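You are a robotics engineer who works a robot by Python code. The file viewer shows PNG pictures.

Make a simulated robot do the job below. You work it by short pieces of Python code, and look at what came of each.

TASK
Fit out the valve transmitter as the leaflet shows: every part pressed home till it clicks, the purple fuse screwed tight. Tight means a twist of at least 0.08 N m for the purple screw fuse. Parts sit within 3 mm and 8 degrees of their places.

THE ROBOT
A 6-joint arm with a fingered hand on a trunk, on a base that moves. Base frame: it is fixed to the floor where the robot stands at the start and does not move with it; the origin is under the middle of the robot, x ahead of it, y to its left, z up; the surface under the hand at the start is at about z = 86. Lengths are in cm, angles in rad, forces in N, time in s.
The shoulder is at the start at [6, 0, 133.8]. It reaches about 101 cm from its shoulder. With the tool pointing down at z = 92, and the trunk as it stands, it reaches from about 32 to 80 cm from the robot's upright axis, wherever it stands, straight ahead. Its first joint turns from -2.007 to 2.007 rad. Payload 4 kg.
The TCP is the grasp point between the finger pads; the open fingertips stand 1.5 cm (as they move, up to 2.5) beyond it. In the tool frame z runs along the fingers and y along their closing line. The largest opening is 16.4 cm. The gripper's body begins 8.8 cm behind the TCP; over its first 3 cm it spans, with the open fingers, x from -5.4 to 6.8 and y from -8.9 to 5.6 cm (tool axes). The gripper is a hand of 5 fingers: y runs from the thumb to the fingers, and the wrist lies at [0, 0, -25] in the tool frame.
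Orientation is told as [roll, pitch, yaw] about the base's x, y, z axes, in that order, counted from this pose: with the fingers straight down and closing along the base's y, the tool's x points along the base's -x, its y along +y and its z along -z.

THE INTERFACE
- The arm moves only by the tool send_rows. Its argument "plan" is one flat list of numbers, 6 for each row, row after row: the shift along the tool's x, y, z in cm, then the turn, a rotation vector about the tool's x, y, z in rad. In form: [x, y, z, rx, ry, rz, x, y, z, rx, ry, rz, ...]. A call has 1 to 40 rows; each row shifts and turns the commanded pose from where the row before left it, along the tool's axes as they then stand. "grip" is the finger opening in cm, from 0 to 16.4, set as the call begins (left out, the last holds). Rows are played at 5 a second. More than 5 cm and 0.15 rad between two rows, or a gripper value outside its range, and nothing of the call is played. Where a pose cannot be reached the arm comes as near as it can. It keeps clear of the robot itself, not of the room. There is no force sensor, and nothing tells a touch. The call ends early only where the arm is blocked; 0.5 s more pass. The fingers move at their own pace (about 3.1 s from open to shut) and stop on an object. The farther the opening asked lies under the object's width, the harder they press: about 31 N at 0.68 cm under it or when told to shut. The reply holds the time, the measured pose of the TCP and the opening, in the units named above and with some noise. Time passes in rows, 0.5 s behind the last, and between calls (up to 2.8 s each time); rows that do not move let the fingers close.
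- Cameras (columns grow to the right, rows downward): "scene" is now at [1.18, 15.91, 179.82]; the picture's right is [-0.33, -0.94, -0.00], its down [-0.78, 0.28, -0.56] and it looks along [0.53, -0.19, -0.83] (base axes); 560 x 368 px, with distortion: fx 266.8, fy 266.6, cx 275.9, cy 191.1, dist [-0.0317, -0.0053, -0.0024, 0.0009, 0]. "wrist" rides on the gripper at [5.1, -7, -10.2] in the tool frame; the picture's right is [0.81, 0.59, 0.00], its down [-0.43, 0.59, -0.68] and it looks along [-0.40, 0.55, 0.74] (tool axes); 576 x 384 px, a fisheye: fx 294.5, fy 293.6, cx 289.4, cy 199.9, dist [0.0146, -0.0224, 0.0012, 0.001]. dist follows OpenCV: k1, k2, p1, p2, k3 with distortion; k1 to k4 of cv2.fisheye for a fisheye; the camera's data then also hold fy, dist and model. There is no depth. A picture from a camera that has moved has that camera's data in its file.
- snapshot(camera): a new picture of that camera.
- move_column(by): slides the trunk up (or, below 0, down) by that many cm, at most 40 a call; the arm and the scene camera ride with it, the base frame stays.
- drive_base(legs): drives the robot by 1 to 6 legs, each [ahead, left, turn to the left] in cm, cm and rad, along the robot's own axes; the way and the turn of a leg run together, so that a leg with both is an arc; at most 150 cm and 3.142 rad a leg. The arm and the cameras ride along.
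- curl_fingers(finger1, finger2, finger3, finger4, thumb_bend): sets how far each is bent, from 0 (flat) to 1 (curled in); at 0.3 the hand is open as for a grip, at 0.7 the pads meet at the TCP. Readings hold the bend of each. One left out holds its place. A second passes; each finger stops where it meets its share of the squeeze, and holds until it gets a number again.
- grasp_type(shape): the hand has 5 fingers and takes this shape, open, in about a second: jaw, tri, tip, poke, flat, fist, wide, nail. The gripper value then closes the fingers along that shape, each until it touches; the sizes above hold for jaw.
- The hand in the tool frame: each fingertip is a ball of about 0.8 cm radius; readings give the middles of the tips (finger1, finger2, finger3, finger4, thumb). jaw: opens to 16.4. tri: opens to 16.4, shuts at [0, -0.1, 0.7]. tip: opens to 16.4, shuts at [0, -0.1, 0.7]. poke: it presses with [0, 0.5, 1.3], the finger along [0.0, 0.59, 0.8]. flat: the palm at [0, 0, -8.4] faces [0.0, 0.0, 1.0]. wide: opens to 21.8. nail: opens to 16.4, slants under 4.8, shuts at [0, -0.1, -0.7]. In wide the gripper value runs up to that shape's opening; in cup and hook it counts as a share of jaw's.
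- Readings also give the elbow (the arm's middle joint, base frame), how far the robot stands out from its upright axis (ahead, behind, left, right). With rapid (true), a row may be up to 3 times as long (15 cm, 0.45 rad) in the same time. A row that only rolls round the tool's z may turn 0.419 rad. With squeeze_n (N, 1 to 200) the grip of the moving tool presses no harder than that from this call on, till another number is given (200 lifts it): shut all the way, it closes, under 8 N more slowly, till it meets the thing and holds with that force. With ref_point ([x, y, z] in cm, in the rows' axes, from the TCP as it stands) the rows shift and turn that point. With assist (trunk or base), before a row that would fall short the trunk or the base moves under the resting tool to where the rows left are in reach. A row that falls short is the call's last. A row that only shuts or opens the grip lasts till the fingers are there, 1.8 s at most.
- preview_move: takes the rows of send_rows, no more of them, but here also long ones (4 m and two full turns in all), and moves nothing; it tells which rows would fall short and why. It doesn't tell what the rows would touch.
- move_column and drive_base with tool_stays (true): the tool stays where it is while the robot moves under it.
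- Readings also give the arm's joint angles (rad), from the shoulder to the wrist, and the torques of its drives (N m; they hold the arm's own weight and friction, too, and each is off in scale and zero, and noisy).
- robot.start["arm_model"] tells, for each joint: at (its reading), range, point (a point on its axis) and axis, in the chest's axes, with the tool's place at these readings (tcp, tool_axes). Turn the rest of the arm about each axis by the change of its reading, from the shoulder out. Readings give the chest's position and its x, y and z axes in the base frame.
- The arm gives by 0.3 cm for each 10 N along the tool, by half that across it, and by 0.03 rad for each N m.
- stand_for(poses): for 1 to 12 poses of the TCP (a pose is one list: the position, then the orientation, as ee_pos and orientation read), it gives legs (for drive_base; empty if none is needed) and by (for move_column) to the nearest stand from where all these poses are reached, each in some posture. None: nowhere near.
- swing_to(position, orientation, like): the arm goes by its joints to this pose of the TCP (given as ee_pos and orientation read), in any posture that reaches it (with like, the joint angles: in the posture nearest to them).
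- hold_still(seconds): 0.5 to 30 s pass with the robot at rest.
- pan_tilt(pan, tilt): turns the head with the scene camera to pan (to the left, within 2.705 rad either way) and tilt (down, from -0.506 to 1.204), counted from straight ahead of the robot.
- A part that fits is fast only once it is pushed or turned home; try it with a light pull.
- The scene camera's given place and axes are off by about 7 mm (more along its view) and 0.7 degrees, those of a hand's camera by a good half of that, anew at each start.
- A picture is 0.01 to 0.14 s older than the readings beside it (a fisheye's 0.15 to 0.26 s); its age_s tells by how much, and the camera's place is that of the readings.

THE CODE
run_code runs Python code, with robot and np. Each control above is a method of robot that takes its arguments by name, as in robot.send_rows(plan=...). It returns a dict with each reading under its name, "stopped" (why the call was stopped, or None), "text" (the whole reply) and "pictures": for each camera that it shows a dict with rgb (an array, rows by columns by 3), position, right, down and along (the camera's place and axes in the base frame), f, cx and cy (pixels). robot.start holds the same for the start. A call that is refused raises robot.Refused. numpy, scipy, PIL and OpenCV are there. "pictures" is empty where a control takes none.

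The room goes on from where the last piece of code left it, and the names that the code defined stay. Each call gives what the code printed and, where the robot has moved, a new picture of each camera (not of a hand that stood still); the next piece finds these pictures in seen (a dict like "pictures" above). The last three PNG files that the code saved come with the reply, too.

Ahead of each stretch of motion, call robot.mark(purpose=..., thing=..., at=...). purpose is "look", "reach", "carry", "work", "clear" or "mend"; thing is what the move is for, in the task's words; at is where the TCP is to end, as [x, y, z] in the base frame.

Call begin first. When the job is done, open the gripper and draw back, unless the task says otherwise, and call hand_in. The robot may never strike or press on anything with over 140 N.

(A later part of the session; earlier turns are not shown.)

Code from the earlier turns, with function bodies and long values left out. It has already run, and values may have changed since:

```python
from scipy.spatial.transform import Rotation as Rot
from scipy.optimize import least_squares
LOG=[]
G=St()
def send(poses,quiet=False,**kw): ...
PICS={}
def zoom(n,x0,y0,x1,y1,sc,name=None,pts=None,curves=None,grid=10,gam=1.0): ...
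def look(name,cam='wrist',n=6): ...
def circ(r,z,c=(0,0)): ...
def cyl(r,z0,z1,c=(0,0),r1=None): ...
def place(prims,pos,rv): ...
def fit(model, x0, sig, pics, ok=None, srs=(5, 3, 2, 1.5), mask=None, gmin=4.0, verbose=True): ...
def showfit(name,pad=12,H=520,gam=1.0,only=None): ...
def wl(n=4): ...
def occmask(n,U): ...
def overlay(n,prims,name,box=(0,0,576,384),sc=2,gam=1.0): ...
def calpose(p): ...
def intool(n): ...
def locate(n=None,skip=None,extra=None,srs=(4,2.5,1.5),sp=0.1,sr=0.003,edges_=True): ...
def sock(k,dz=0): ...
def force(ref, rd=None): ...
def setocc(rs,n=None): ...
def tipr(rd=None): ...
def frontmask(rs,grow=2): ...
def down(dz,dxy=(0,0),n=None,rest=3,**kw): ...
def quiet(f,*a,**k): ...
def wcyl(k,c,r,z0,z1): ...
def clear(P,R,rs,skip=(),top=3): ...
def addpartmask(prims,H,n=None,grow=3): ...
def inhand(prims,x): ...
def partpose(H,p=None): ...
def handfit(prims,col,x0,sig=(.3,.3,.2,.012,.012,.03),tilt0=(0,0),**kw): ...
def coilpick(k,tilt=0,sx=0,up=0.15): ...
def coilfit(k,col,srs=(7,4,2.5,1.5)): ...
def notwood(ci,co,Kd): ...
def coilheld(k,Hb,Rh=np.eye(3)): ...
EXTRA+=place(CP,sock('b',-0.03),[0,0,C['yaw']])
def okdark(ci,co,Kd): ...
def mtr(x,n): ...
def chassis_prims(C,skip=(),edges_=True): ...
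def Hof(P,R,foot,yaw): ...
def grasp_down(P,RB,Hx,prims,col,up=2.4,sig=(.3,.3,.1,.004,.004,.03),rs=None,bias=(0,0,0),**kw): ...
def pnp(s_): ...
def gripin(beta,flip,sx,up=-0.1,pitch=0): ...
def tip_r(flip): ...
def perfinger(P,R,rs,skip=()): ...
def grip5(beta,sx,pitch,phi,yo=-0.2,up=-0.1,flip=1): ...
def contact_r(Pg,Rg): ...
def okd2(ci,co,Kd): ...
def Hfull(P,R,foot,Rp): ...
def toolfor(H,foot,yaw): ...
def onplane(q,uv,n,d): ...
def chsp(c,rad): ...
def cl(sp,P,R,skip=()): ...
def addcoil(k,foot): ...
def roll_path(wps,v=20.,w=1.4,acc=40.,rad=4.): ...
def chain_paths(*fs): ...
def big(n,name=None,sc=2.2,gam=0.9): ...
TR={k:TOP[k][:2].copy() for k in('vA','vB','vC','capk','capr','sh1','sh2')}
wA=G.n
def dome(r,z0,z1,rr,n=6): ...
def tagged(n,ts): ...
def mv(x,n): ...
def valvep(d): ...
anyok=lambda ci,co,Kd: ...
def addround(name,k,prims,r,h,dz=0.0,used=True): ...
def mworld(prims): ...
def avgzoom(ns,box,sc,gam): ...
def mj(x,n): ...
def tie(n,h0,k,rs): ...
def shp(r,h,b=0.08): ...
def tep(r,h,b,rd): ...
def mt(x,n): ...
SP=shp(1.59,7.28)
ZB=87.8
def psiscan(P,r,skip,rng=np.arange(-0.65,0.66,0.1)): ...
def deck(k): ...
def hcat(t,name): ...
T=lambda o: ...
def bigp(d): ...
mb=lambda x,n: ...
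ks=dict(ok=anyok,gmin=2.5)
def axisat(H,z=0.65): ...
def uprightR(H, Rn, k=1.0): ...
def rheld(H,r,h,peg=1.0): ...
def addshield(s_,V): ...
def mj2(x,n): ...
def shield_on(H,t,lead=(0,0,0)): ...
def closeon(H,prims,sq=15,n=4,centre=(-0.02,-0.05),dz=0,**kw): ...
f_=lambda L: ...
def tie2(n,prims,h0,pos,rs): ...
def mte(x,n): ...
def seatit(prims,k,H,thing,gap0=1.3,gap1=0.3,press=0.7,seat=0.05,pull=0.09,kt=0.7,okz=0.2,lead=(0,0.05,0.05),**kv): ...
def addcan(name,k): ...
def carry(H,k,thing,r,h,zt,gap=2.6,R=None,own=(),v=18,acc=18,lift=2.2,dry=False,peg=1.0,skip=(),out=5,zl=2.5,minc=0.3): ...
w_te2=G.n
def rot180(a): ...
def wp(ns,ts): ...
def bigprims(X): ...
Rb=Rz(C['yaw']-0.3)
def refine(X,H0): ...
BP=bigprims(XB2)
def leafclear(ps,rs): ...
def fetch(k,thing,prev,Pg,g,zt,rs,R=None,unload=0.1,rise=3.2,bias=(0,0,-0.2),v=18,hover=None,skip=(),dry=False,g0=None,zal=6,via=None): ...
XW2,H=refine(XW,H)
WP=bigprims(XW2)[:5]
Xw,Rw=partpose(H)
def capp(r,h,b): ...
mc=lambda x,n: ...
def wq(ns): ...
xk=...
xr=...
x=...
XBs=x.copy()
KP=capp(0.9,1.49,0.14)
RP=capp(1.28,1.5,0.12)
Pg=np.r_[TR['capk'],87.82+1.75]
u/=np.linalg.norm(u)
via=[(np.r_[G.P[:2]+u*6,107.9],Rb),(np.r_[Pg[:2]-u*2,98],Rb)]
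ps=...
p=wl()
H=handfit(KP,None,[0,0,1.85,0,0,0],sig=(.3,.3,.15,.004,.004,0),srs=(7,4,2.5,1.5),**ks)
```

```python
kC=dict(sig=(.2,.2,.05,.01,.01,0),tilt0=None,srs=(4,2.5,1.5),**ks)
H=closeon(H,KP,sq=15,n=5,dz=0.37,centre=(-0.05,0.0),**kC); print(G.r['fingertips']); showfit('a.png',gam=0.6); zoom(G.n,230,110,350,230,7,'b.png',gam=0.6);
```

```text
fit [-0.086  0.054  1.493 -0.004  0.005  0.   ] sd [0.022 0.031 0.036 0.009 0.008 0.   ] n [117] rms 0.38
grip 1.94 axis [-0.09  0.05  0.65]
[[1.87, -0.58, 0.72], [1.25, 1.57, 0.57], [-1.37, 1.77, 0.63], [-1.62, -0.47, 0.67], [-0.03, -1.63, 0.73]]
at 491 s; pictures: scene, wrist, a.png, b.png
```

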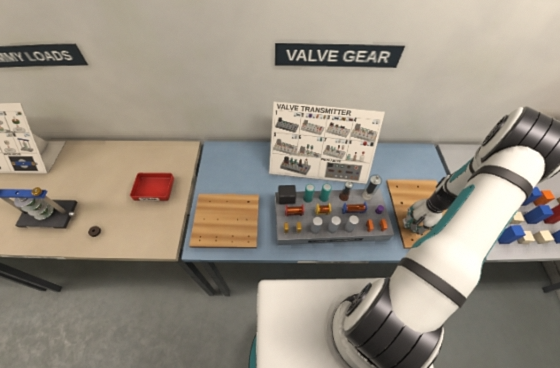

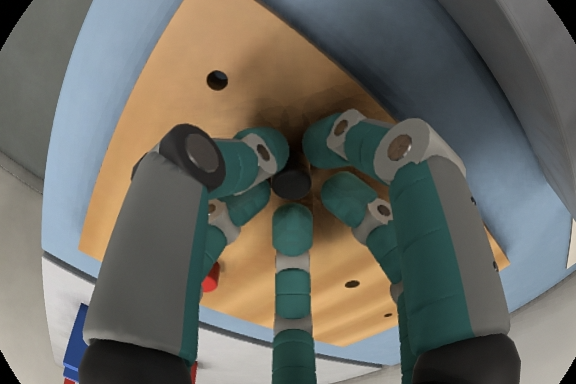

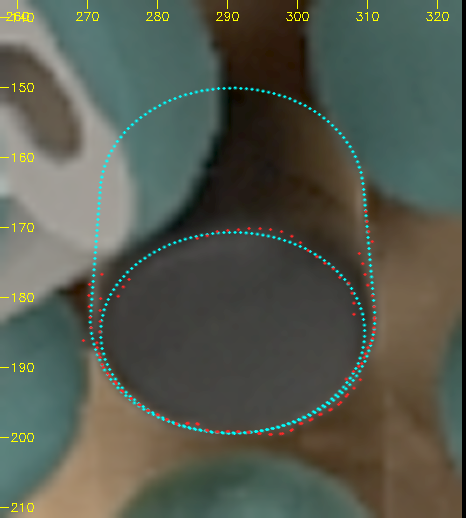

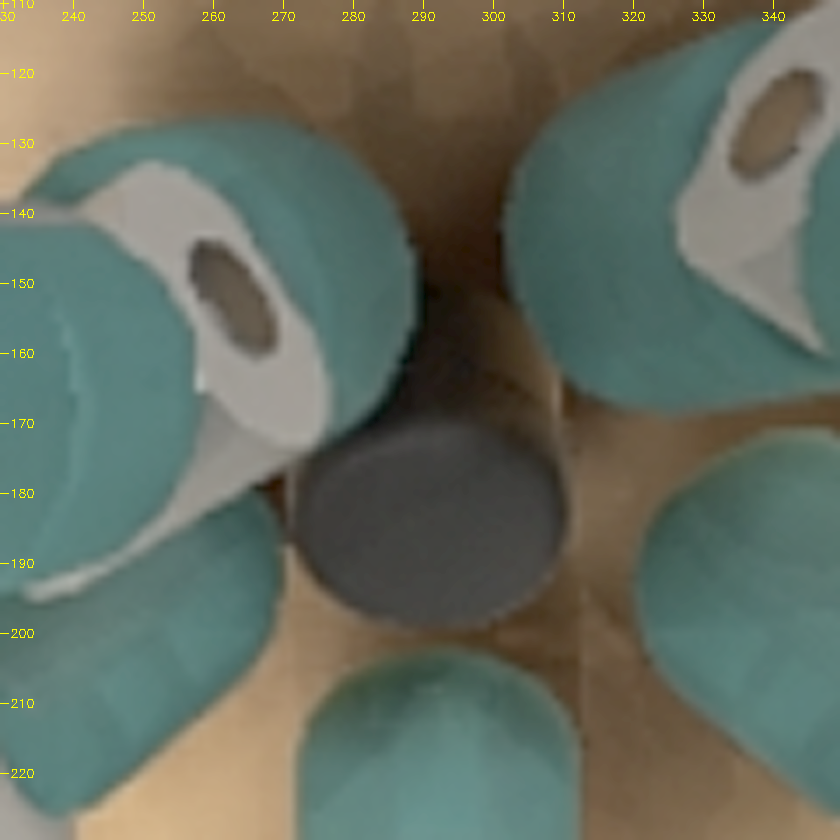

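```python
send([(G.P+[0,0,0.17],G.R)]*4,grip=0,quiet=True); print(G.r['grip_width'],G.r['fingertips'])
p=wl(); setocc(tipr()); H=handfit(KP,None,H+[0,0,0.13,0,0,0],**kC); showfit('a.png',gam=0.6); zoom(G.n,230,110,350,230,7,'b.png',gam=0.6);
```

```text
0.96 [[1.14, -0.42, 0.54], [1.01, 1.41, 0.68], [-1.06, 1.29, 0.59], [-1.13, -0.35, 0.57], [0.04, -0.86, 0.62]]
fit [-0.23   0.244  1.612 -0.005  0.006  0.   ] sd [0.03  0.04  0.047 0.01  0.01  0.   ] n [38] rms 0.40
at 492 s; pictures: scene, wrist, a.png, b.png
```

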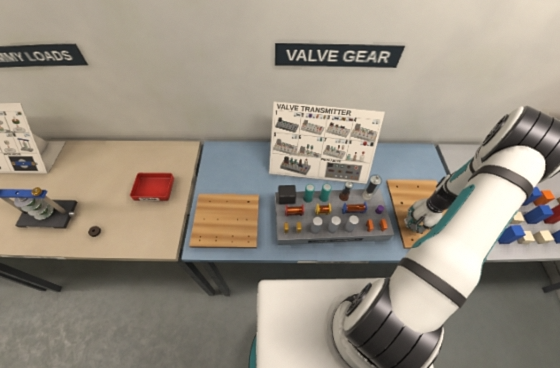

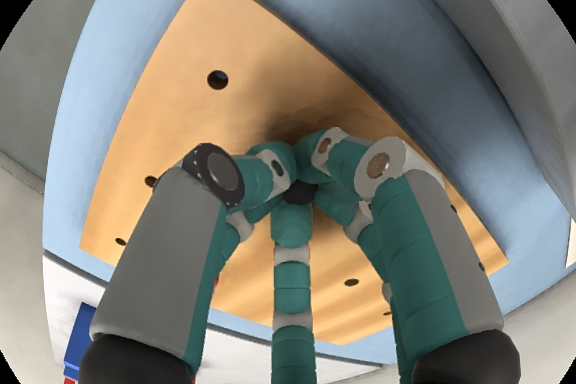

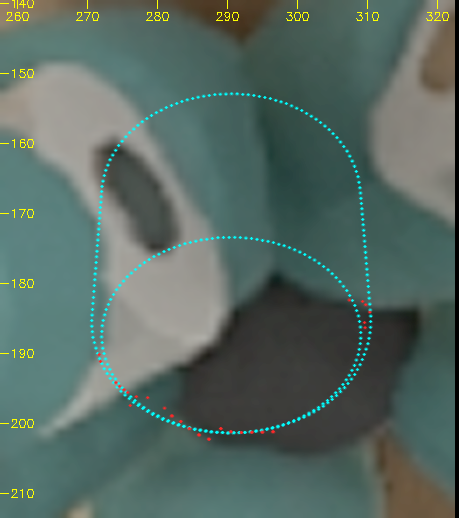

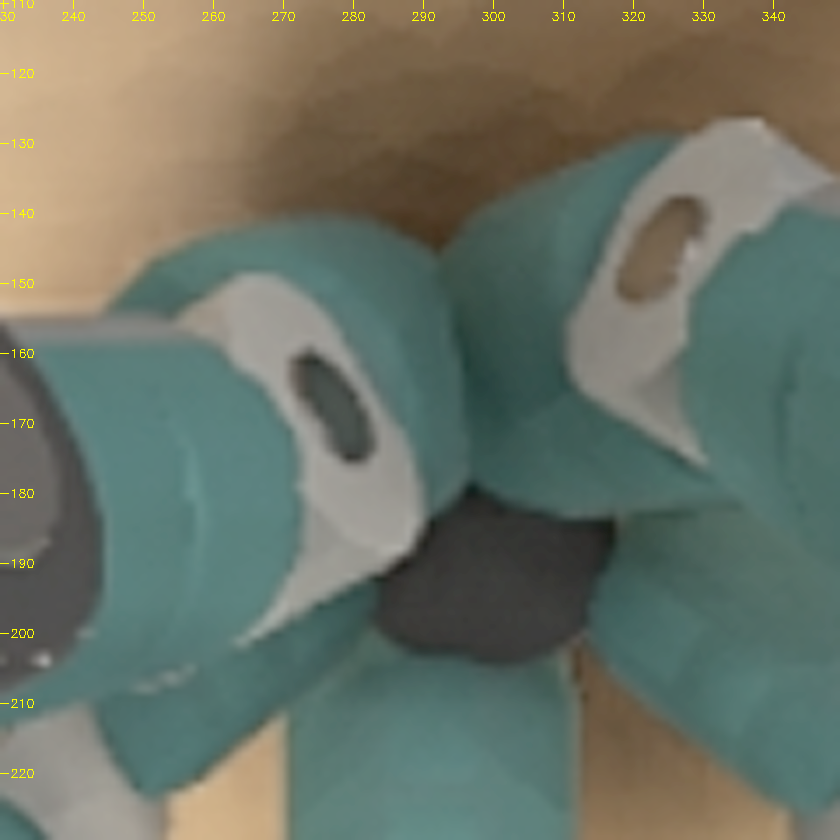

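```python
def tipcentre(rd=None):
    ft=np.array((rd or G.r)['fingertips'])[:,:2]; o=least_squares(lambda x:np.linalg.norm(ft-x[:2],axis=1)-x[2],[0,0,1.4]); return o.x,o.fun
print(tipcentre())
for i,(P,R,r_) in enumerate(LOG):
    if r_['shape']=='jaw' and r_['grip_width']<3.1 and i>len(LOG)-130 and i%6==0: print(i,r_['clock'],r_['grip_width'],tipcentre(r_)[0].round(2))
c_=tipcentre()[0]; q=intool(G.n)
hcat([overlay(q,inhand(KP,np.r_[c_[:2],z,0,0,0]),None,(265,150,335,220),9,gam=0.5) for z in(1.5,1.62)],'a.png')
```

```text
(array([0.028, 0.459, 1.377]), array([ 0.04 , -0.011, -0.008,  0.036, -0.058]))
138 295.8 1.69 [-0.11 -0.19  1.54]
150 320.3 1.62 [-0.1   0.01  1.54]
156 336.5 1.55 [-0.17  0.1   1.57]
162 347.4 2.78 [-0.18  0.04  2.04]
168 360.6 2.74 [-0.1   0.06  2.  ]
174 378.3 2.73 [0.06 0.02 2.01]
186 404.8 2.63 [0.06 0.02 2.03]
192 419.7 2.57 [-0.18  0.07  2.17]
204 444.7 3.03 [-0.13  0.02  2.16]
210 459.9 2.75 [-0.19  0.02  2.09]
at 492 s; pictures: a.png
```

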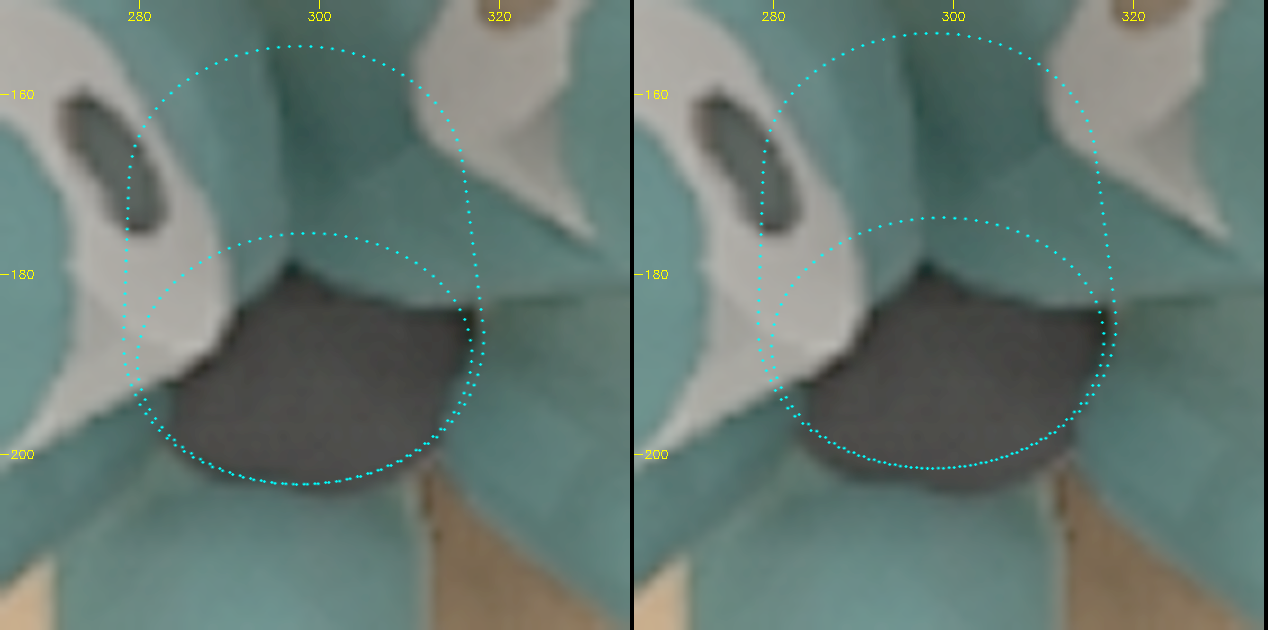

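```python
H=np.array([0.03,0.47,1.47,0,0,0.]); Hk=H.copy()
Rv_=Rot.from_rotvec([XBs[3],XBs[4],0]).as_matrix(); TB_=XBs[:3]+Rv_@[0,0,7.91]; print(TB_)
ps=carry(H,TB_+[-0.13,-0.38,-0.2],'black cap',0.9,1.5,107.6,gap=2.9,R=Rb,own=('capk',),peg=0,out=15,zl=10,dry=True)
print([p_[0].round(1).tolist() for p_ in ps])
carry(H,TB_+[-0.13,-0.38,-0.2],'black cap',0.9,1.5,107.6,gap=2.9,R=Rb,peg=0,out=15,zl=10)
p=wl(); print(G.r['grip_width'],tipcentre()); setocc(np.maximum(tipr(),1.3)); addpartmask(KP,H); P,R=locate(srs=(6,4,2.5,1.5)); print(P,P-G.P)
overlay(G.n,G.vis,'b.png',sc=2); zoom(G.n,240,70,340,220,6,'a.png',gam=0.7);
```

```text
[ 61.584 -18.102 101.537]
carry rows 17 (1.59, 'WHs', 2, 11)
[[42.0, -38.7, 89.6], [42.0, -38.7, 90.6], [42.0, -38.7, 92.3], [42.0, -38.7, 94.6], [42.4, -38.2, 97.3], [44.0, -36.5, 99.6], [46.0, -34.4, 101.5], [47.9, -32.3, 103.4], [49.9, -30.2, 105.4], [52.0, -28.0, 106.9], [54.2, -25.6, 107.6], [56.6, -23.0, 107.6], [58.7, -20.8, 107.6], [60.3, -19.1, 107.6], [61.0, -18.3, 107.0], [61.1, -18.2, 106.0], [61.1, -18.2, 105.7]]
carry rows 17 (1.59, 'WHs', 2, 11)
0.93 (array([0.048, 0.479, 1.386]), array([ 0.028, -0.004, -0.013,  0.035, -0.047]))
fit [ 0.191  0.144 -0.194 -0.004 -0.001 -0.003] sd [0.022 0.03  0.019 0.001 0.001 0.001] n [582] rms 0.29
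[ 61.3   -17.697 105.968] [0.249 0.541 0.261]
at 496 s; pictures: scene, wrist, b.png, a.png
```

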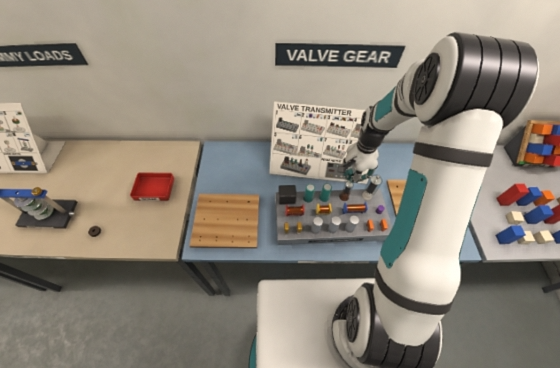

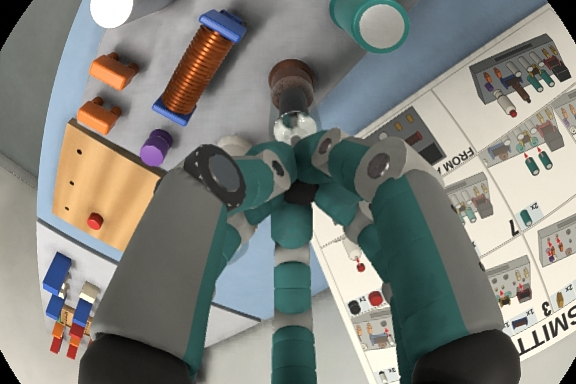

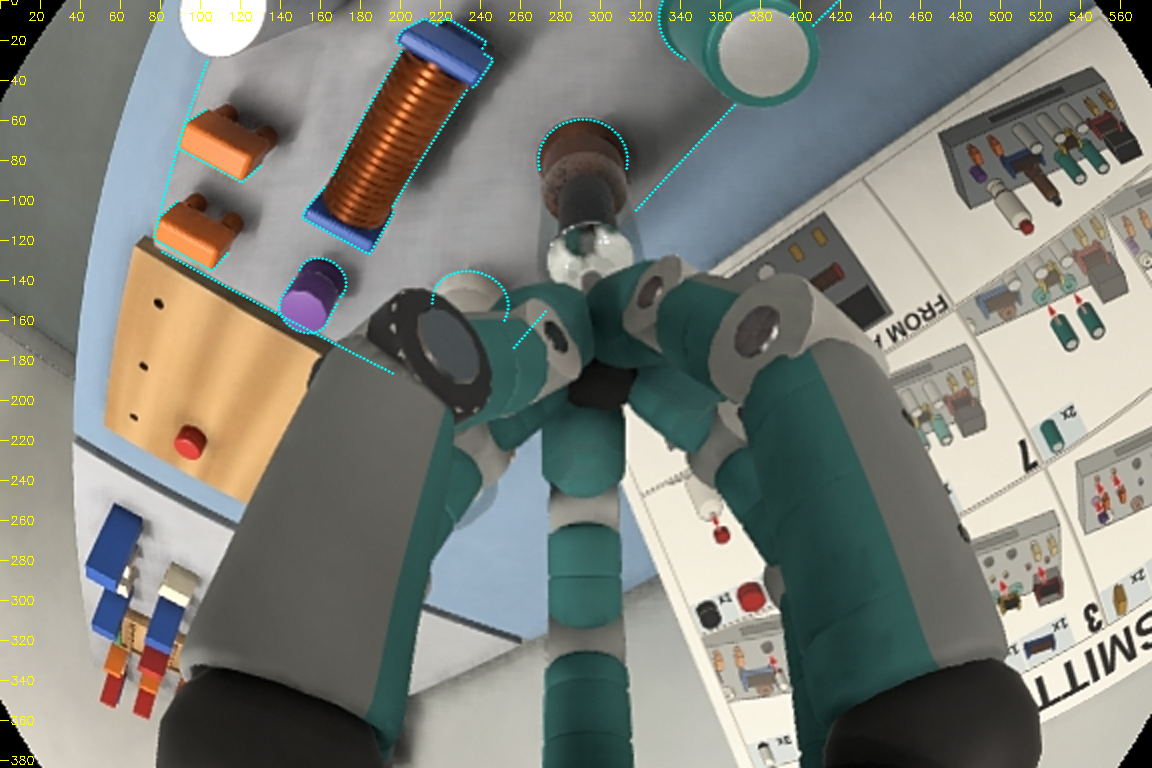

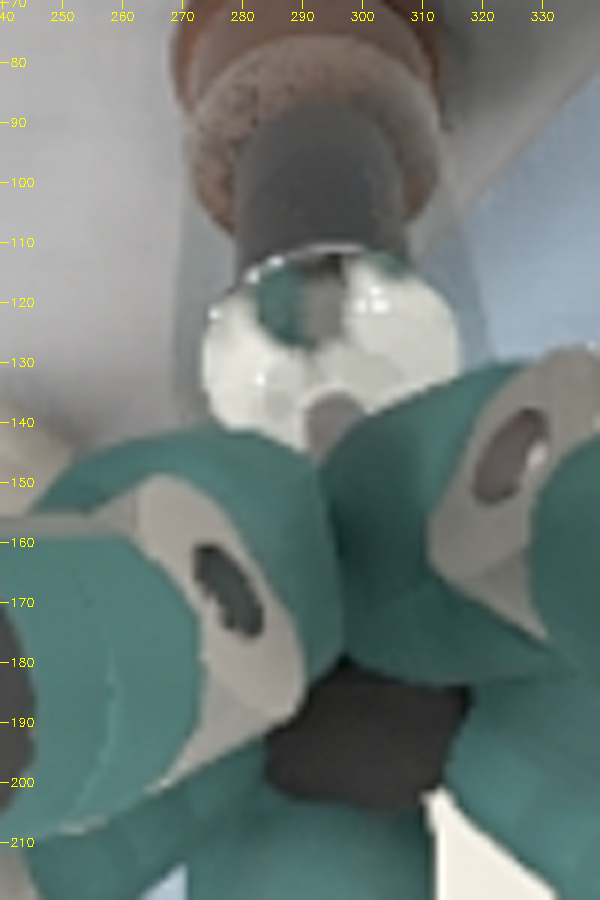

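```python
w_ck=G.n
def studfit(prims,x0,ns,hg,sig=(.08,.08,.1,.02,.02)):
    x=fit(mworld(prims),x0,sig,wq(ns),mask=occmask,srs=(4,2.5,1.5,1.2),gmin=3)
    return x,x[:3]+Rot.from_rotvec([x[3],x[4],0]).as_matrix()@[0,0,hg]
x1,T1=studfit(BP,np.r_[sock('br')+[0,0.08,0.22],0.005,0.008],[w_ck],8.4); showfit('a.png',gam=0.7)
x2,T2=studfit(BP,x1,[w_ck,'w179','w182'],8.4); showfit('b.png',gam=0.7)
X,Rp=partpose(H); print('stud (this view)',T1,'(all)',T2,'cap foot',X,Rp[:,2])
```

```text
fit [ 61.511 -17.906  93.592   0.      0.016] sd [0.012 0.019 0.05  0.002 0.002] n [209] rms 0.30
fit [ 61.475 -17.974  93.626   0.016   0.015] sd [0.007 0.006 0.011 0.001 0.001] n [167, 235, 281] rms 0.31
stud (this view) [ 61.646 -17.906 101.991] (all) [ 61.604 -18.106 102.024] cap foot [ 61.707 -17.95  104.5  ] [-0.003  0.007  1.   ]
at 496 s; pictures: a.png, b.png
```

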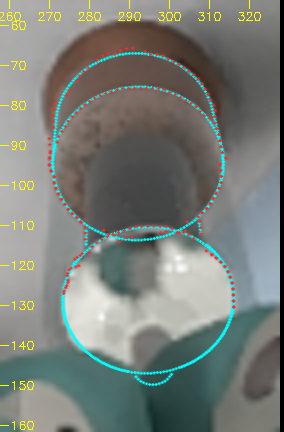

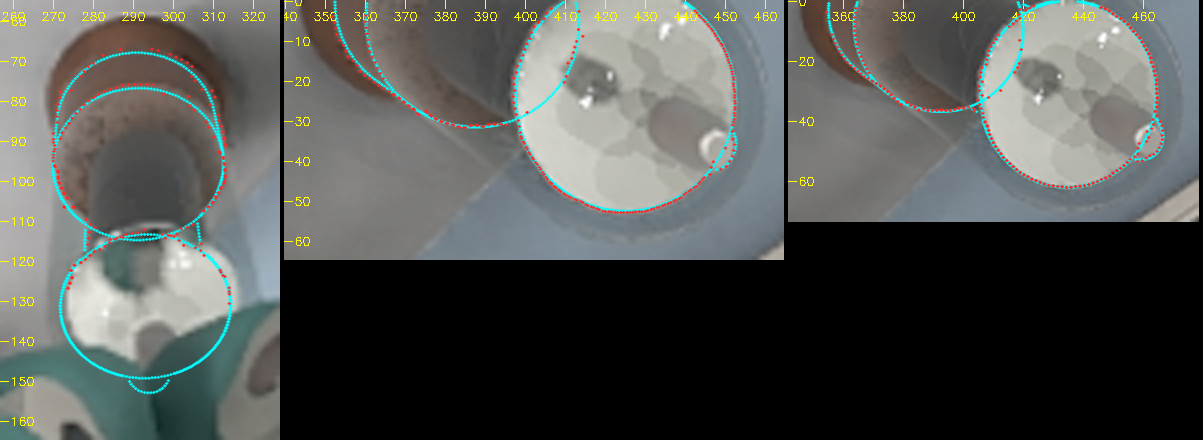

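```python
def capcheck(prims,xv,hg,H,CPr,ref=None,sig=(.03,.03,.03,.004,.004)):
    p=wl(); setocc(np.maximum(tipr(),1.3)); addpartmask(CPr,H); P,R=quiet(locate,srs=(6,4,2.5,1.5))
    x=quiet(fit,mworld(prims),xv,sig,wq([G.n]),mask=occmask,srs=(4,2.5,1.5,1.2),gmin=3); T=x[:3]+Rot.from_rotvec([x[3],x[4],0]).as_matrix()@[0,0,hg]
    X,Rp=partpose(H); G.e=X-T; G.defl=P-G.P; G.F=force(ref) if ref else np.zeros(3); G.xv=x
    print(G.n,'valve',x.round(3),'n',len(G.fit[0][1]),'| cap foot - glass top',G.e.round(3),'| P-cmd',G.defl.round(2),'F',G.F.round(1),'grip',G.r['grip_width'],'tips',tipcentre()[0].round(2))
H=np.array([0.04,0.475,1.47,0,0,0.]); xv=x1.copy(); xv[2]=93.56
down(104.5-102.75,(0.02,0.1),n=4); G.ref=G.r; capcheck(BP,xv,7.91,H,KP); G.free=G.defl.copy(); showfit('a.png',gam=0.7)
```

```text
w187 valve [ 61.508 -17.898  93.597   0.011   0.02 ] n 188 | cap foot - glass top [-0.015  0.013  1.199] | P-cmd [0.16 0.41 0.21] F [0. 0. 0.] grip 0.94 tips [0.01 0.5  1.37]
at 497 s; pictures: scene, wrist, a.png
```

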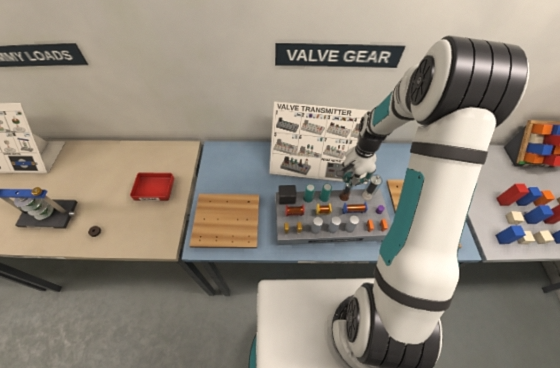

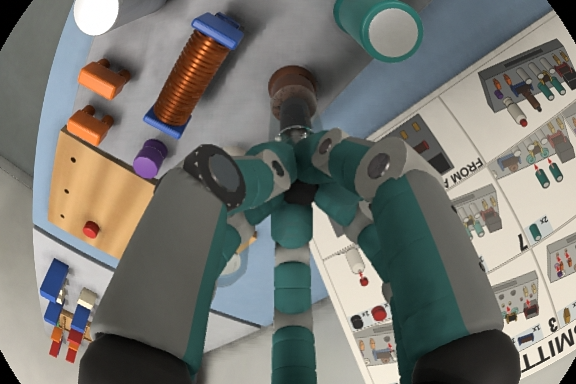

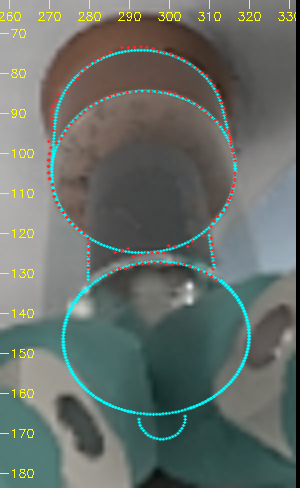

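```python
sv=(.02,.02,.02,.001,.001); xv=np.array([61.51,-17.9,93.58,0.003,0.017])
down(0.72,(0,0.045)); capcheck(BP,xv,7.91,H,KP,G.ref,sv); zoom(G.n,240,90,340,220,6,'a.png',gam=0.6);
```

```text
w188 valve [ 61.495 -17.9    93.588   0.003   0.017] n 168 | cap foot - glass top [ 0.043 -0.049  0.475] | P-cmd [0.18 0.36 0.2 ] F [-0.9  0.6  1.2] grip 0.94 tips [0.01 0.5  1.37]
at 499 s; pictures: scene, wrist, a.png
```

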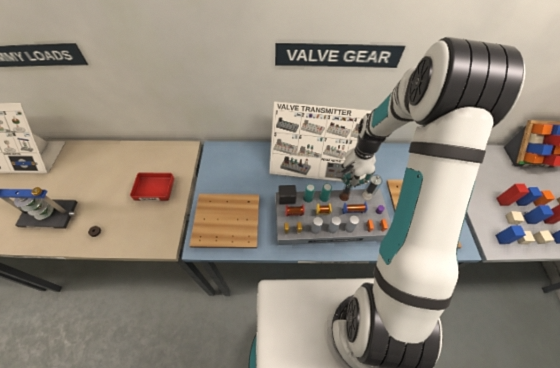

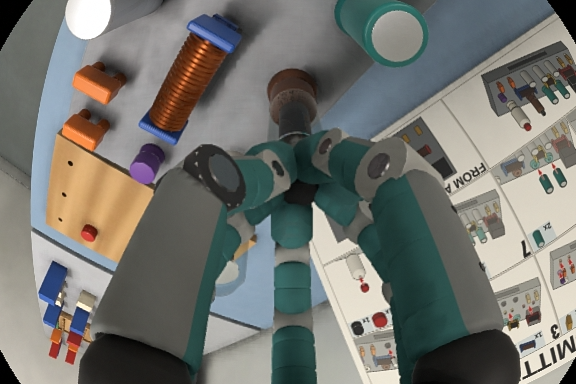

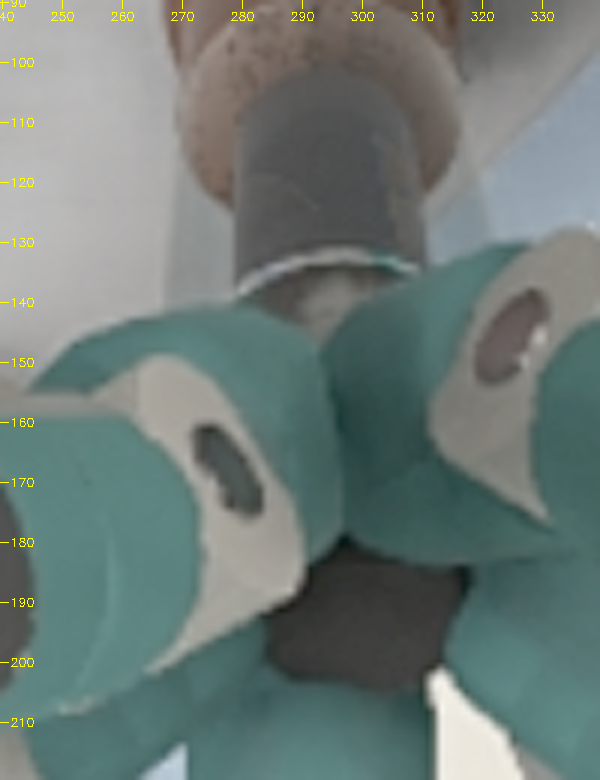

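```python
robot.mark(purpose='work',thing='black cap',at=list(G.P-[0,0,1.0]))
G.free=G.defl.copy(); G.ref=G.r; wpre=G.n
down(0.475+0.5); capcheck(BP,xv,7.91,H,KP,G.ref,sv); print(G.r['fingertips'])
hcat([zoom(n,260,120,335,220,7,gam=0.5) for n in(wpre,G.n)],'a.png')
```

```text
w189 valve [ 61.506 -17.865  93.571   0.003   0.017] n 155 | cap foot - glass top [ 0.065 -0.008 -0.102] | P-cmd [0.21 0.45 0.58] F [ 1.3 -0.3 -9.7] grip 0.94 tips [0.04 0.51 1.38]
[[1.15, -0.24, 0.58], [1.02, 1.55, 0.58], [-0.99, 1.32, 0.56], [-1.16, -0.27, 0.6], [0.04, -0.86, 0.62]]
at 500 s; pictures: scene, wrist, a.png
```

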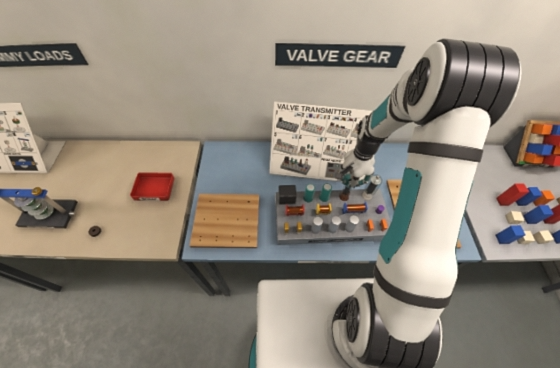

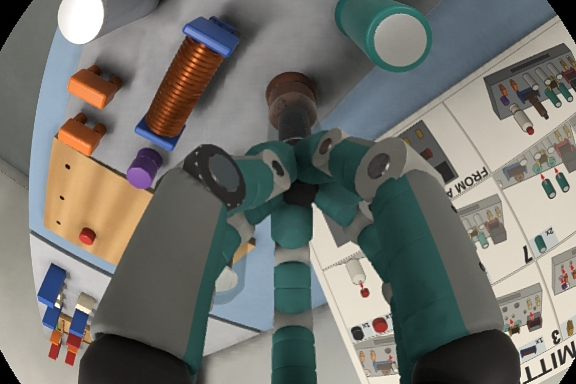

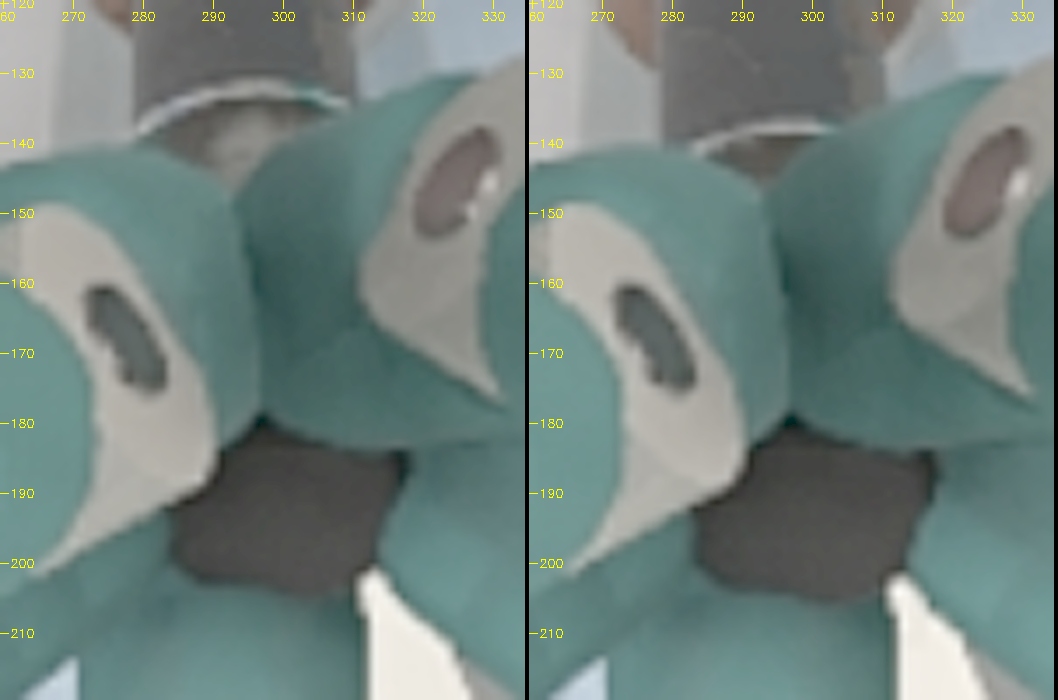

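```python
e1=G.e[2]; down(0.22,n=1,rest=2); capcheck(BP,xv,7.91,H,KP,G.ref,sv); e2=G.e[2]; wp_=G.n
d=G.defl[2]-G.free[2]; down(-(d*1.13+0.09),n=3); capcheck(BP,xv,7.91,H,KP,G.ref,sv); print('give',G.defl[2]-G.free[2],'hand rose',G.e[2]-e2,G.r['fingertips'])
hcat([zoom(n,260,120,335,220,7,gam=0.5) for n in(wp_,G.n)],'a.png')
```

```text
w190 valve [ 61.497 -17.878  93.573   0.003   0.017] n 160 | cap foot - glass top [ 0.033 -0.031 -0.128] | P-cmd [0.17 0.41 0.78] F [  2.3  -0.6 -15.4] grip 0.94 tips [0.04 0.51 1.38]
w191 valve [ 61.509 -17.876  93.572   0.003   0.017] n 162 | cap foot - glass top [ 0.042 -0.017 -0.036] | P-cmd [0.2  0.42 0.13] F [ 0.4 -0.4  2.8] grip 0.92 tips [0.04 0.51 1.38]
give -0.07148846656411934 hand rose 0.09172963972642378 [[1.15, -0.24, 0.58], [1.02, 1.55, 0.58], [-0.99, 1.32, 0.56], [-1.16, -0.27, 0.6], [0.04, -0.86, 0.62]]
at 502 s; pictures: scene, wrist, a.png
```

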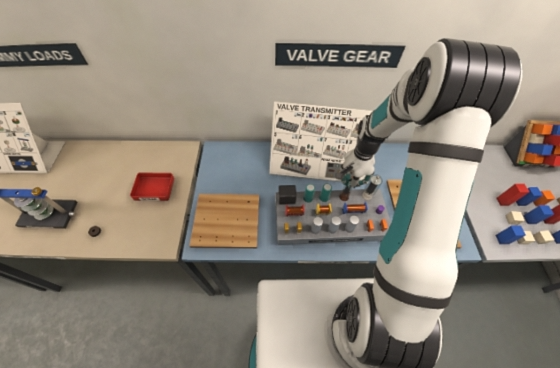

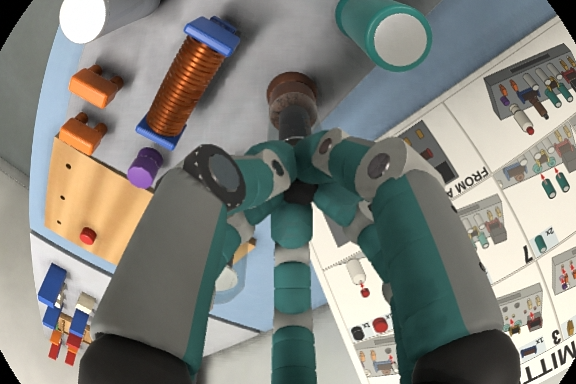

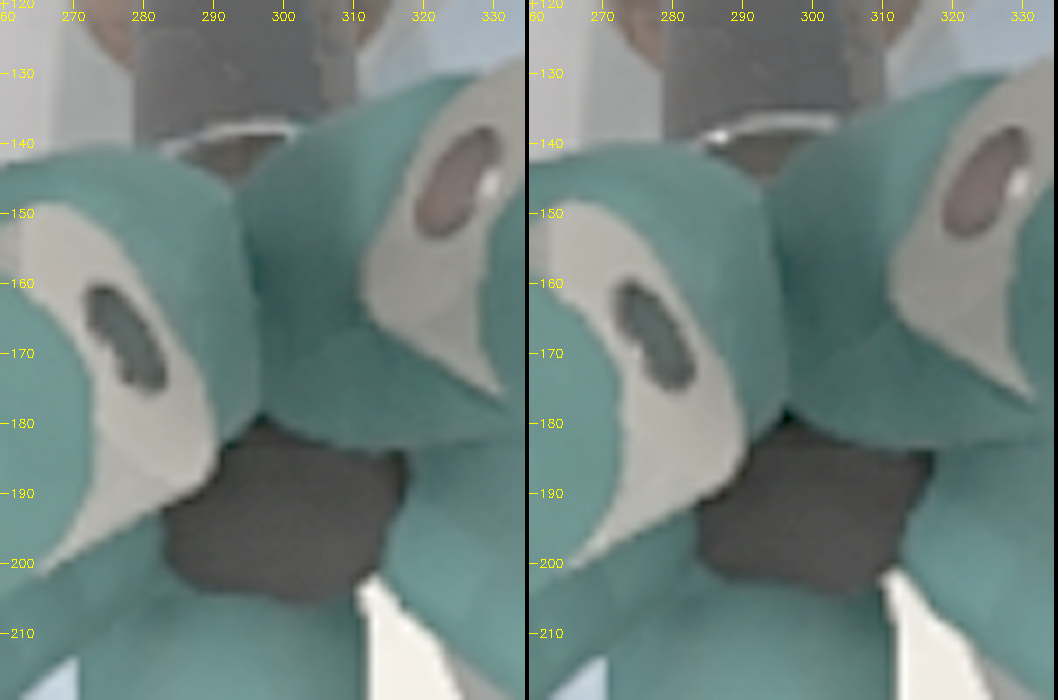

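```python
wcyl('CK',[61.64,-17.9],0.9,92,103.05)
Pg=np.r_[TR['capr'],87.8+1.8]
u=(Pg-G.P)[:2]; u/=np.linalg.norm(u)
via=[(np.r_[G.P[:2]+u*4,107.4],Rb),(np.r_[G.P[:2]+u*14,107.0],Rb),(np.r_[Pg[:2]-u*2,97.5],Rb)]
ps=fetch('capr','red cap','black cap',Pg,4.0,107.4,2.8,R=Rb,unload=-0.05,rise=2.6,bias=(-0.1,0.05,-0.25),via=via,zal=4.5,v=17,dry=True,skip=('BR','BRs','trayR'))
print([(p_[0].round(1).tolist(),clear(*p_,2.8,(),1)[0][:2]) for p_ in ps])
```

```text
fetch rows 20 (0.23, 'WHs', 1, 6)
[([61.1, -18.1, 102.8], (0.14, 'BR')), ([61.1, -18.1, 102.7], (0.13, 'BR')), ([61.1, -18.1, 102.7], (0.13, 'BR')), ([61.1, -18.1, 103.1], (0.38, 'BR')), ([61.1, -18.1, 104.1], (0.52, 'CK')), ([60.8, -18.5, 105.4], (1.19, 'CK')), ([59.6, -20.1, 106.6], (1.82, 'WH')), ([58.0, -22.4, 107.3], (0.67, 'WHs')), ([56.1, -25.0, 107.2], (0.64, 'WHs')), ([54.2, -27.7, 107.1], (0.99, 'WHs')), ([52.3, -30.2, 106.5], (2.54, 'WH')), ([50.6, -32.7, 105.3], (4.62, 'WH')), ([48.8, -35.1, 103.9], (6.57, 'WH')), ([47.1, -37.5, 102.6], (8.65, 'WH')), ([45.3, -40.0, 101.3], (10.46, 'fuse')), ([43.6, -42.4, 100.0], (9.8, 'capr')), ([41.8, -44.8, 98.7], (7.83, 'capr')), ([40.2, -47.0, 97.1], (6.16, 'capr')), ([39.2, -48.3, 94.6], (3.82, 'capr')), ([39.0, -48.6, 92.4], (1.83, 'capr')), ([39.0, -48.6, 90.7], (0.69, 'capr')), ([39.0, -48.6, 89.7], (0.31, 'trayR')), ([39.0, -48.6, 89.4], (-0.03, 'trayR'))]
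at 502 s; pictures: none, as the robot has not moved
```

```python
via=[(np.r_[G.P[:2]+u*3.5,108.1],Rb),(np.r_[G.P[:2]+u*14,107.8],Rb),(np.r_[Pg[:2]-u*2,97.5],Rb)]
fetch('capr','red cap','black cap',Pg,4.0,108,2.8,R=Rb,unload=-0.05,rise=3.0,bias=(-0.1,0.05,-0.2),via=via,zal=4.5,v=17,skip=('BR','BRs','trayR'))
p=wl(); setocc(tipr()); print(calpose(p)[0])
H=handfit(RP,None,[0,0,1.85,0,0,0],sig=(.3,.3,.15,.004,.004,0),srs=(7,4,2.5,1.5),**ks); showfit('a.png',gam=0.8); print(axisat(H),G.r['fingertips'])
sn=look('s192','scene',8); zoom('s192',270,160,400,250,9,'b.png');
```

```text
fetch rows 20 (0.48, 'CK', 1, 0)
[ 39.469 -48.639  89.741]
fit [-0.046 -0.138  1.715  0.003  0.001  0.   ] sd [0.011 0.016 0.022 0.004 0.003 0.   ] n [210] rms 0.35
[-0.046 -0.135  0.65 ] [[2.7, -0.91, 0.65], [1.53, 2.23, 0.64], [-1.61, 2.16, 0.76], [-2.64, -0.88, 0.75], [-0.05, -2.82, 0.67]]
at 509 s; pictures: scene, wrist, a.png, b.png
```

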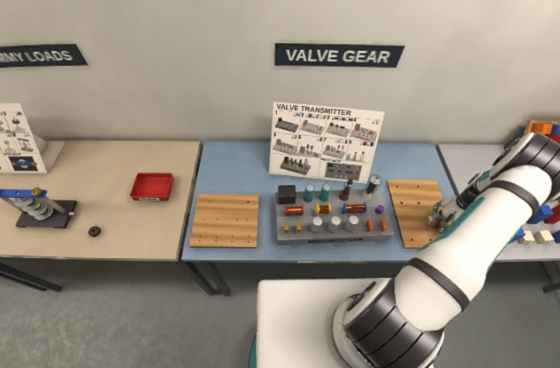

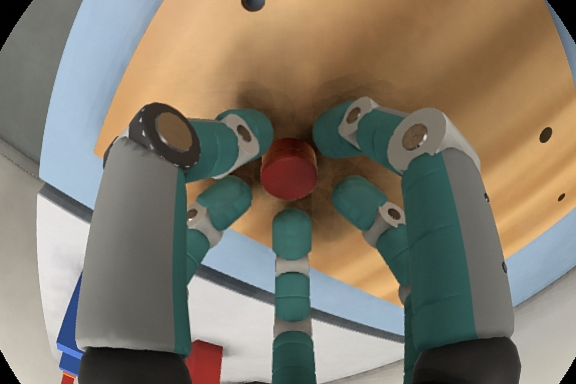

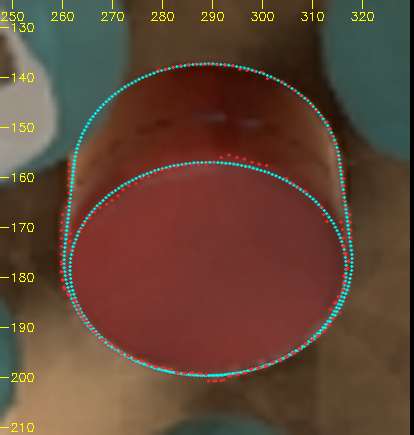

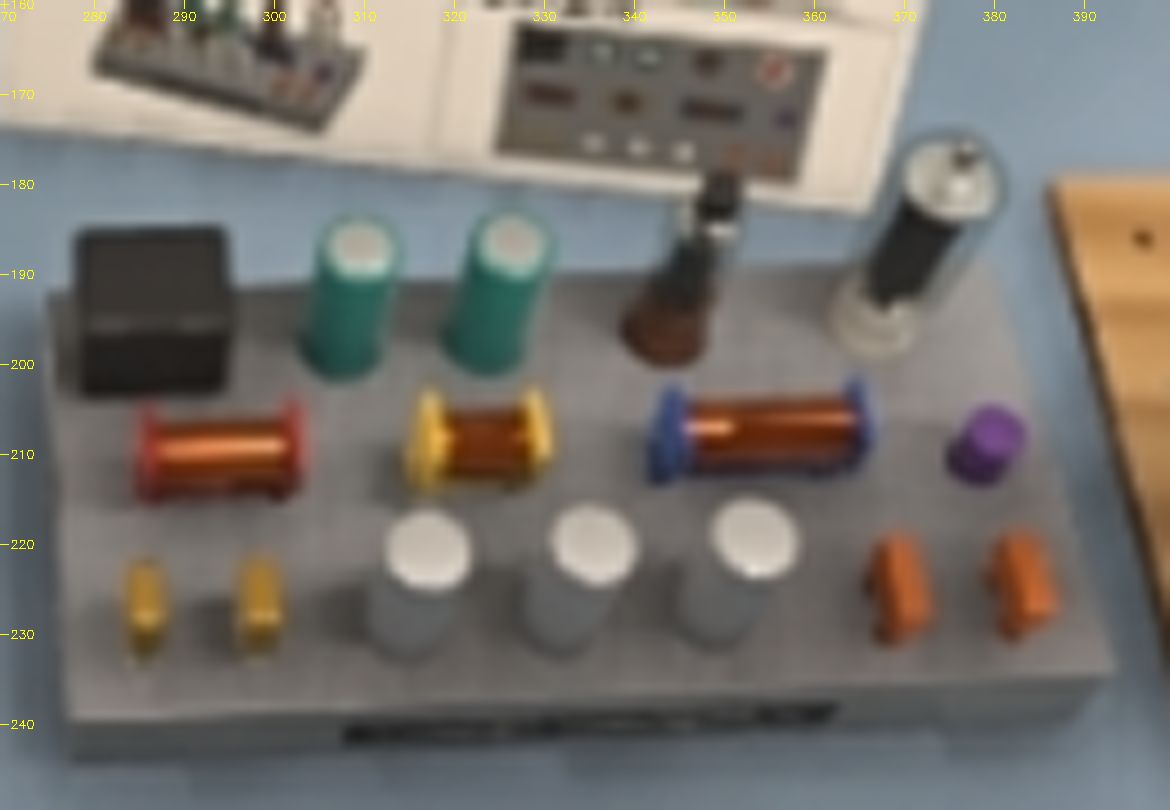

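```python
q=intool(G.n); q['occ']=frontmask(tipr())
x=fit(lambda x,_:inhand(capp(x[6],x[7],0.12),x[:6]),np.r_[H[:2],1.85,0,0,0,1.29,1.5],[.2,.2,.08,.002,.002,0,.02,.03],[q],ok=anyok,mask=occmask,srs=(3,2,1.5),gmin=2.5)
RP=capp(x[6],x[7],0.12); H=x[:6].copy()
H=closeon(H,RP,sq=15,n=4,dz=max(0,H[2]-1.66),centre=(-0.05,0.0),**kC); print(G.r['fingertips'],tipcentre()); showfit('a.png',gam=0.7); zoom(G.n,230,110,350,230,7,'b.png',gam=0.7);
```

```text
fit [-0.104 -0.068  1.826  0.     0.     0.     1.305  1.484] sd [0.029 0.041 0.068 0.002 0.002 0.    0.009 0.017] n [211] rms 0.35
fit [0.042 0.091 1.709 0.001 0.004 0.   ] sd [0.02  0.026 0.031 0.008 0.008 0.   ] n [137] rms 0.35
grip 2.22 axis [0.04 0.09 0.65]
[[1.84, -0.63, 0.54], [1.12, 1.47, 0.57], [-1.05, 1.48, 0.59], [-1.72, -0.44, 0.58], [-0.02, -1.84, 0.52]] (array([ 0.072, -0.012,  1.846]), array([ 0.028, -0.03 ,  0.021, -0.003, -0.016]))
at 510 s; pictures: scene, wrist, a.png, b.png
```

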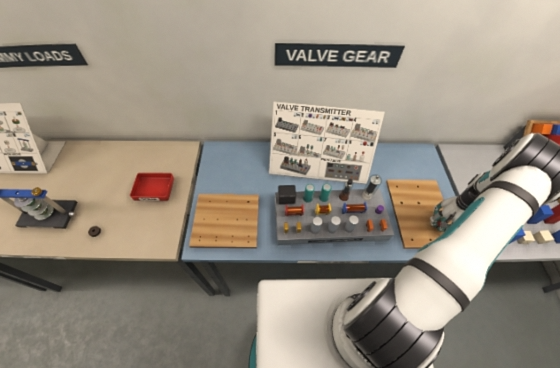

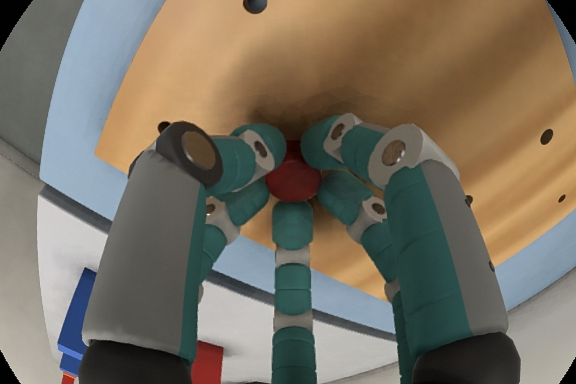

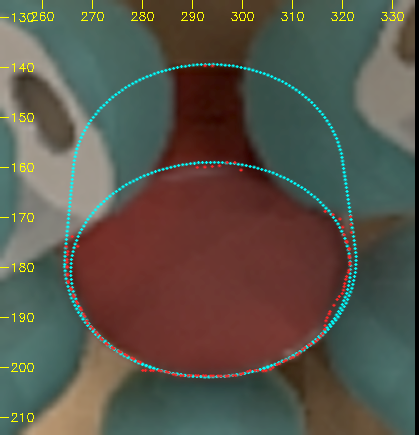

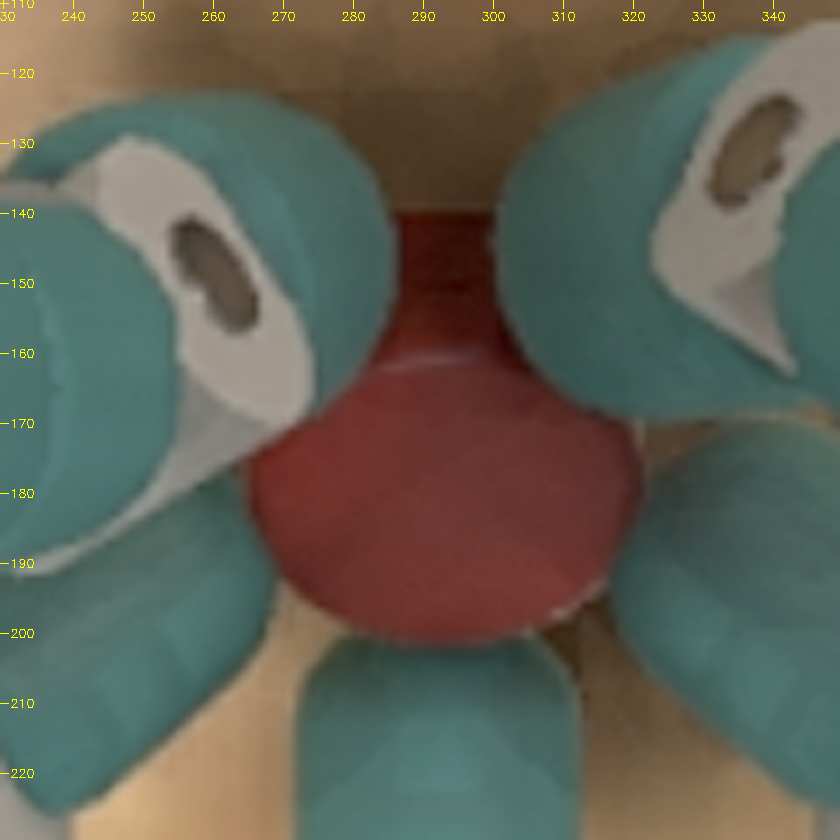

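```python
H=np.array([0.07,0.03,1.63,0,0,0.])
TW_=Xw+Rw[:,2]*10.9; print(TW_)
ps=carry(H,TW_+[-0.2,-0.45,-0.25],'red cap',1.3,1.5,109.2,gap=2.8,R=Rb,own=('capr',),peg=0,out=17,zl=12,dry=True)
print([p_[0].round(1).tolist() for p_ in ps])
carry(H,TW_+[-0.2,-0.45,-0.25],'red cap',1.3,1.5,109.2,gap=2.8,R=Rb,peg=0,out=17,zl=12)
p=wl(); print(G.r['grip_width'],tipcentre()); setocc(np.maximum(tipr(),1.3)); H2=handfit(RP,None,H,sig=(.05,.05,.04,.01,.01,0),tilt0=None,srs=(4,2.5,1.5),**ks); addpartmask(RP,H); P,R=locate(srs=(6,4,2.5,1.5)); print(P,P-G.P)
overlay(G.n,G.vis,'b.png',sc=2); w_cr=G.n
x1,T1=studfit(WP,np.r_[Xw,-0.002,0.01],[w_cr],11.3,sig=(.08,.08,.06,.02,.02)); showfit('a.png',gam=0.8); print(T1,partpose(H)[0])
```

```text
[ 58.892 -26.472 104.438]
carry rows 17 (1.54, 'WHs', 'part', 16)
[[38.9, -48.6, 89.6], [38.9, -48.6, 90.6], [38.9, -48.6, 92.3], [38.9, -48.6, 94.7], [39.4, -48.0, 97.4], [41.1, -46.1, 99.6], [43.1, -44.0, 101.6], [45.0, -41.9, 103.6], [46.9, -39.8, 105.6], [48.9, -37.7, 107.6], [51.0, -35.4, 108.9], [53.3, -32.8, 109.2], [55.3, -30.6, 109.2], [57.0, -28.8, 109.2], [58.1, -27.5, 109.2], [58.6, -27.0, 109.0], [58.6, -27.0, 108.6]]
carry rows 17 (1.54, 'WHs', 'part', 16)
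2.19 (array([0.081, 0.031, 1.757]), array([-0.014,  0.018, -0.017,  0.009,  0.004]))
fit [ 0.025  0.082  1.59   0.    -0.005  0.   ] sd [0.018 0.025 0.028 0.008 0.008 0.   ] n [90] rms 0.41
fit [ 0.065  0.324  0.204 -0.004  0.005  0.003] sd [0.049 0.05  0.028 0.002 0.002 0.001] n [341] rms 0.38
[ 58.816 -26.524 109.083] [0.189 0.438 0.465]
fit [ 58.731 -26.591  93.51   -0.006   0.01 ] sd [0.014 0.021 0.047 0.002 0.002] n [155] rms 0.31
[ 58.849 -26.528 104.809] [ 58.881 -26.493 107.453]
at 515 s; pictures: scene, wrist, b.png, a.png
```

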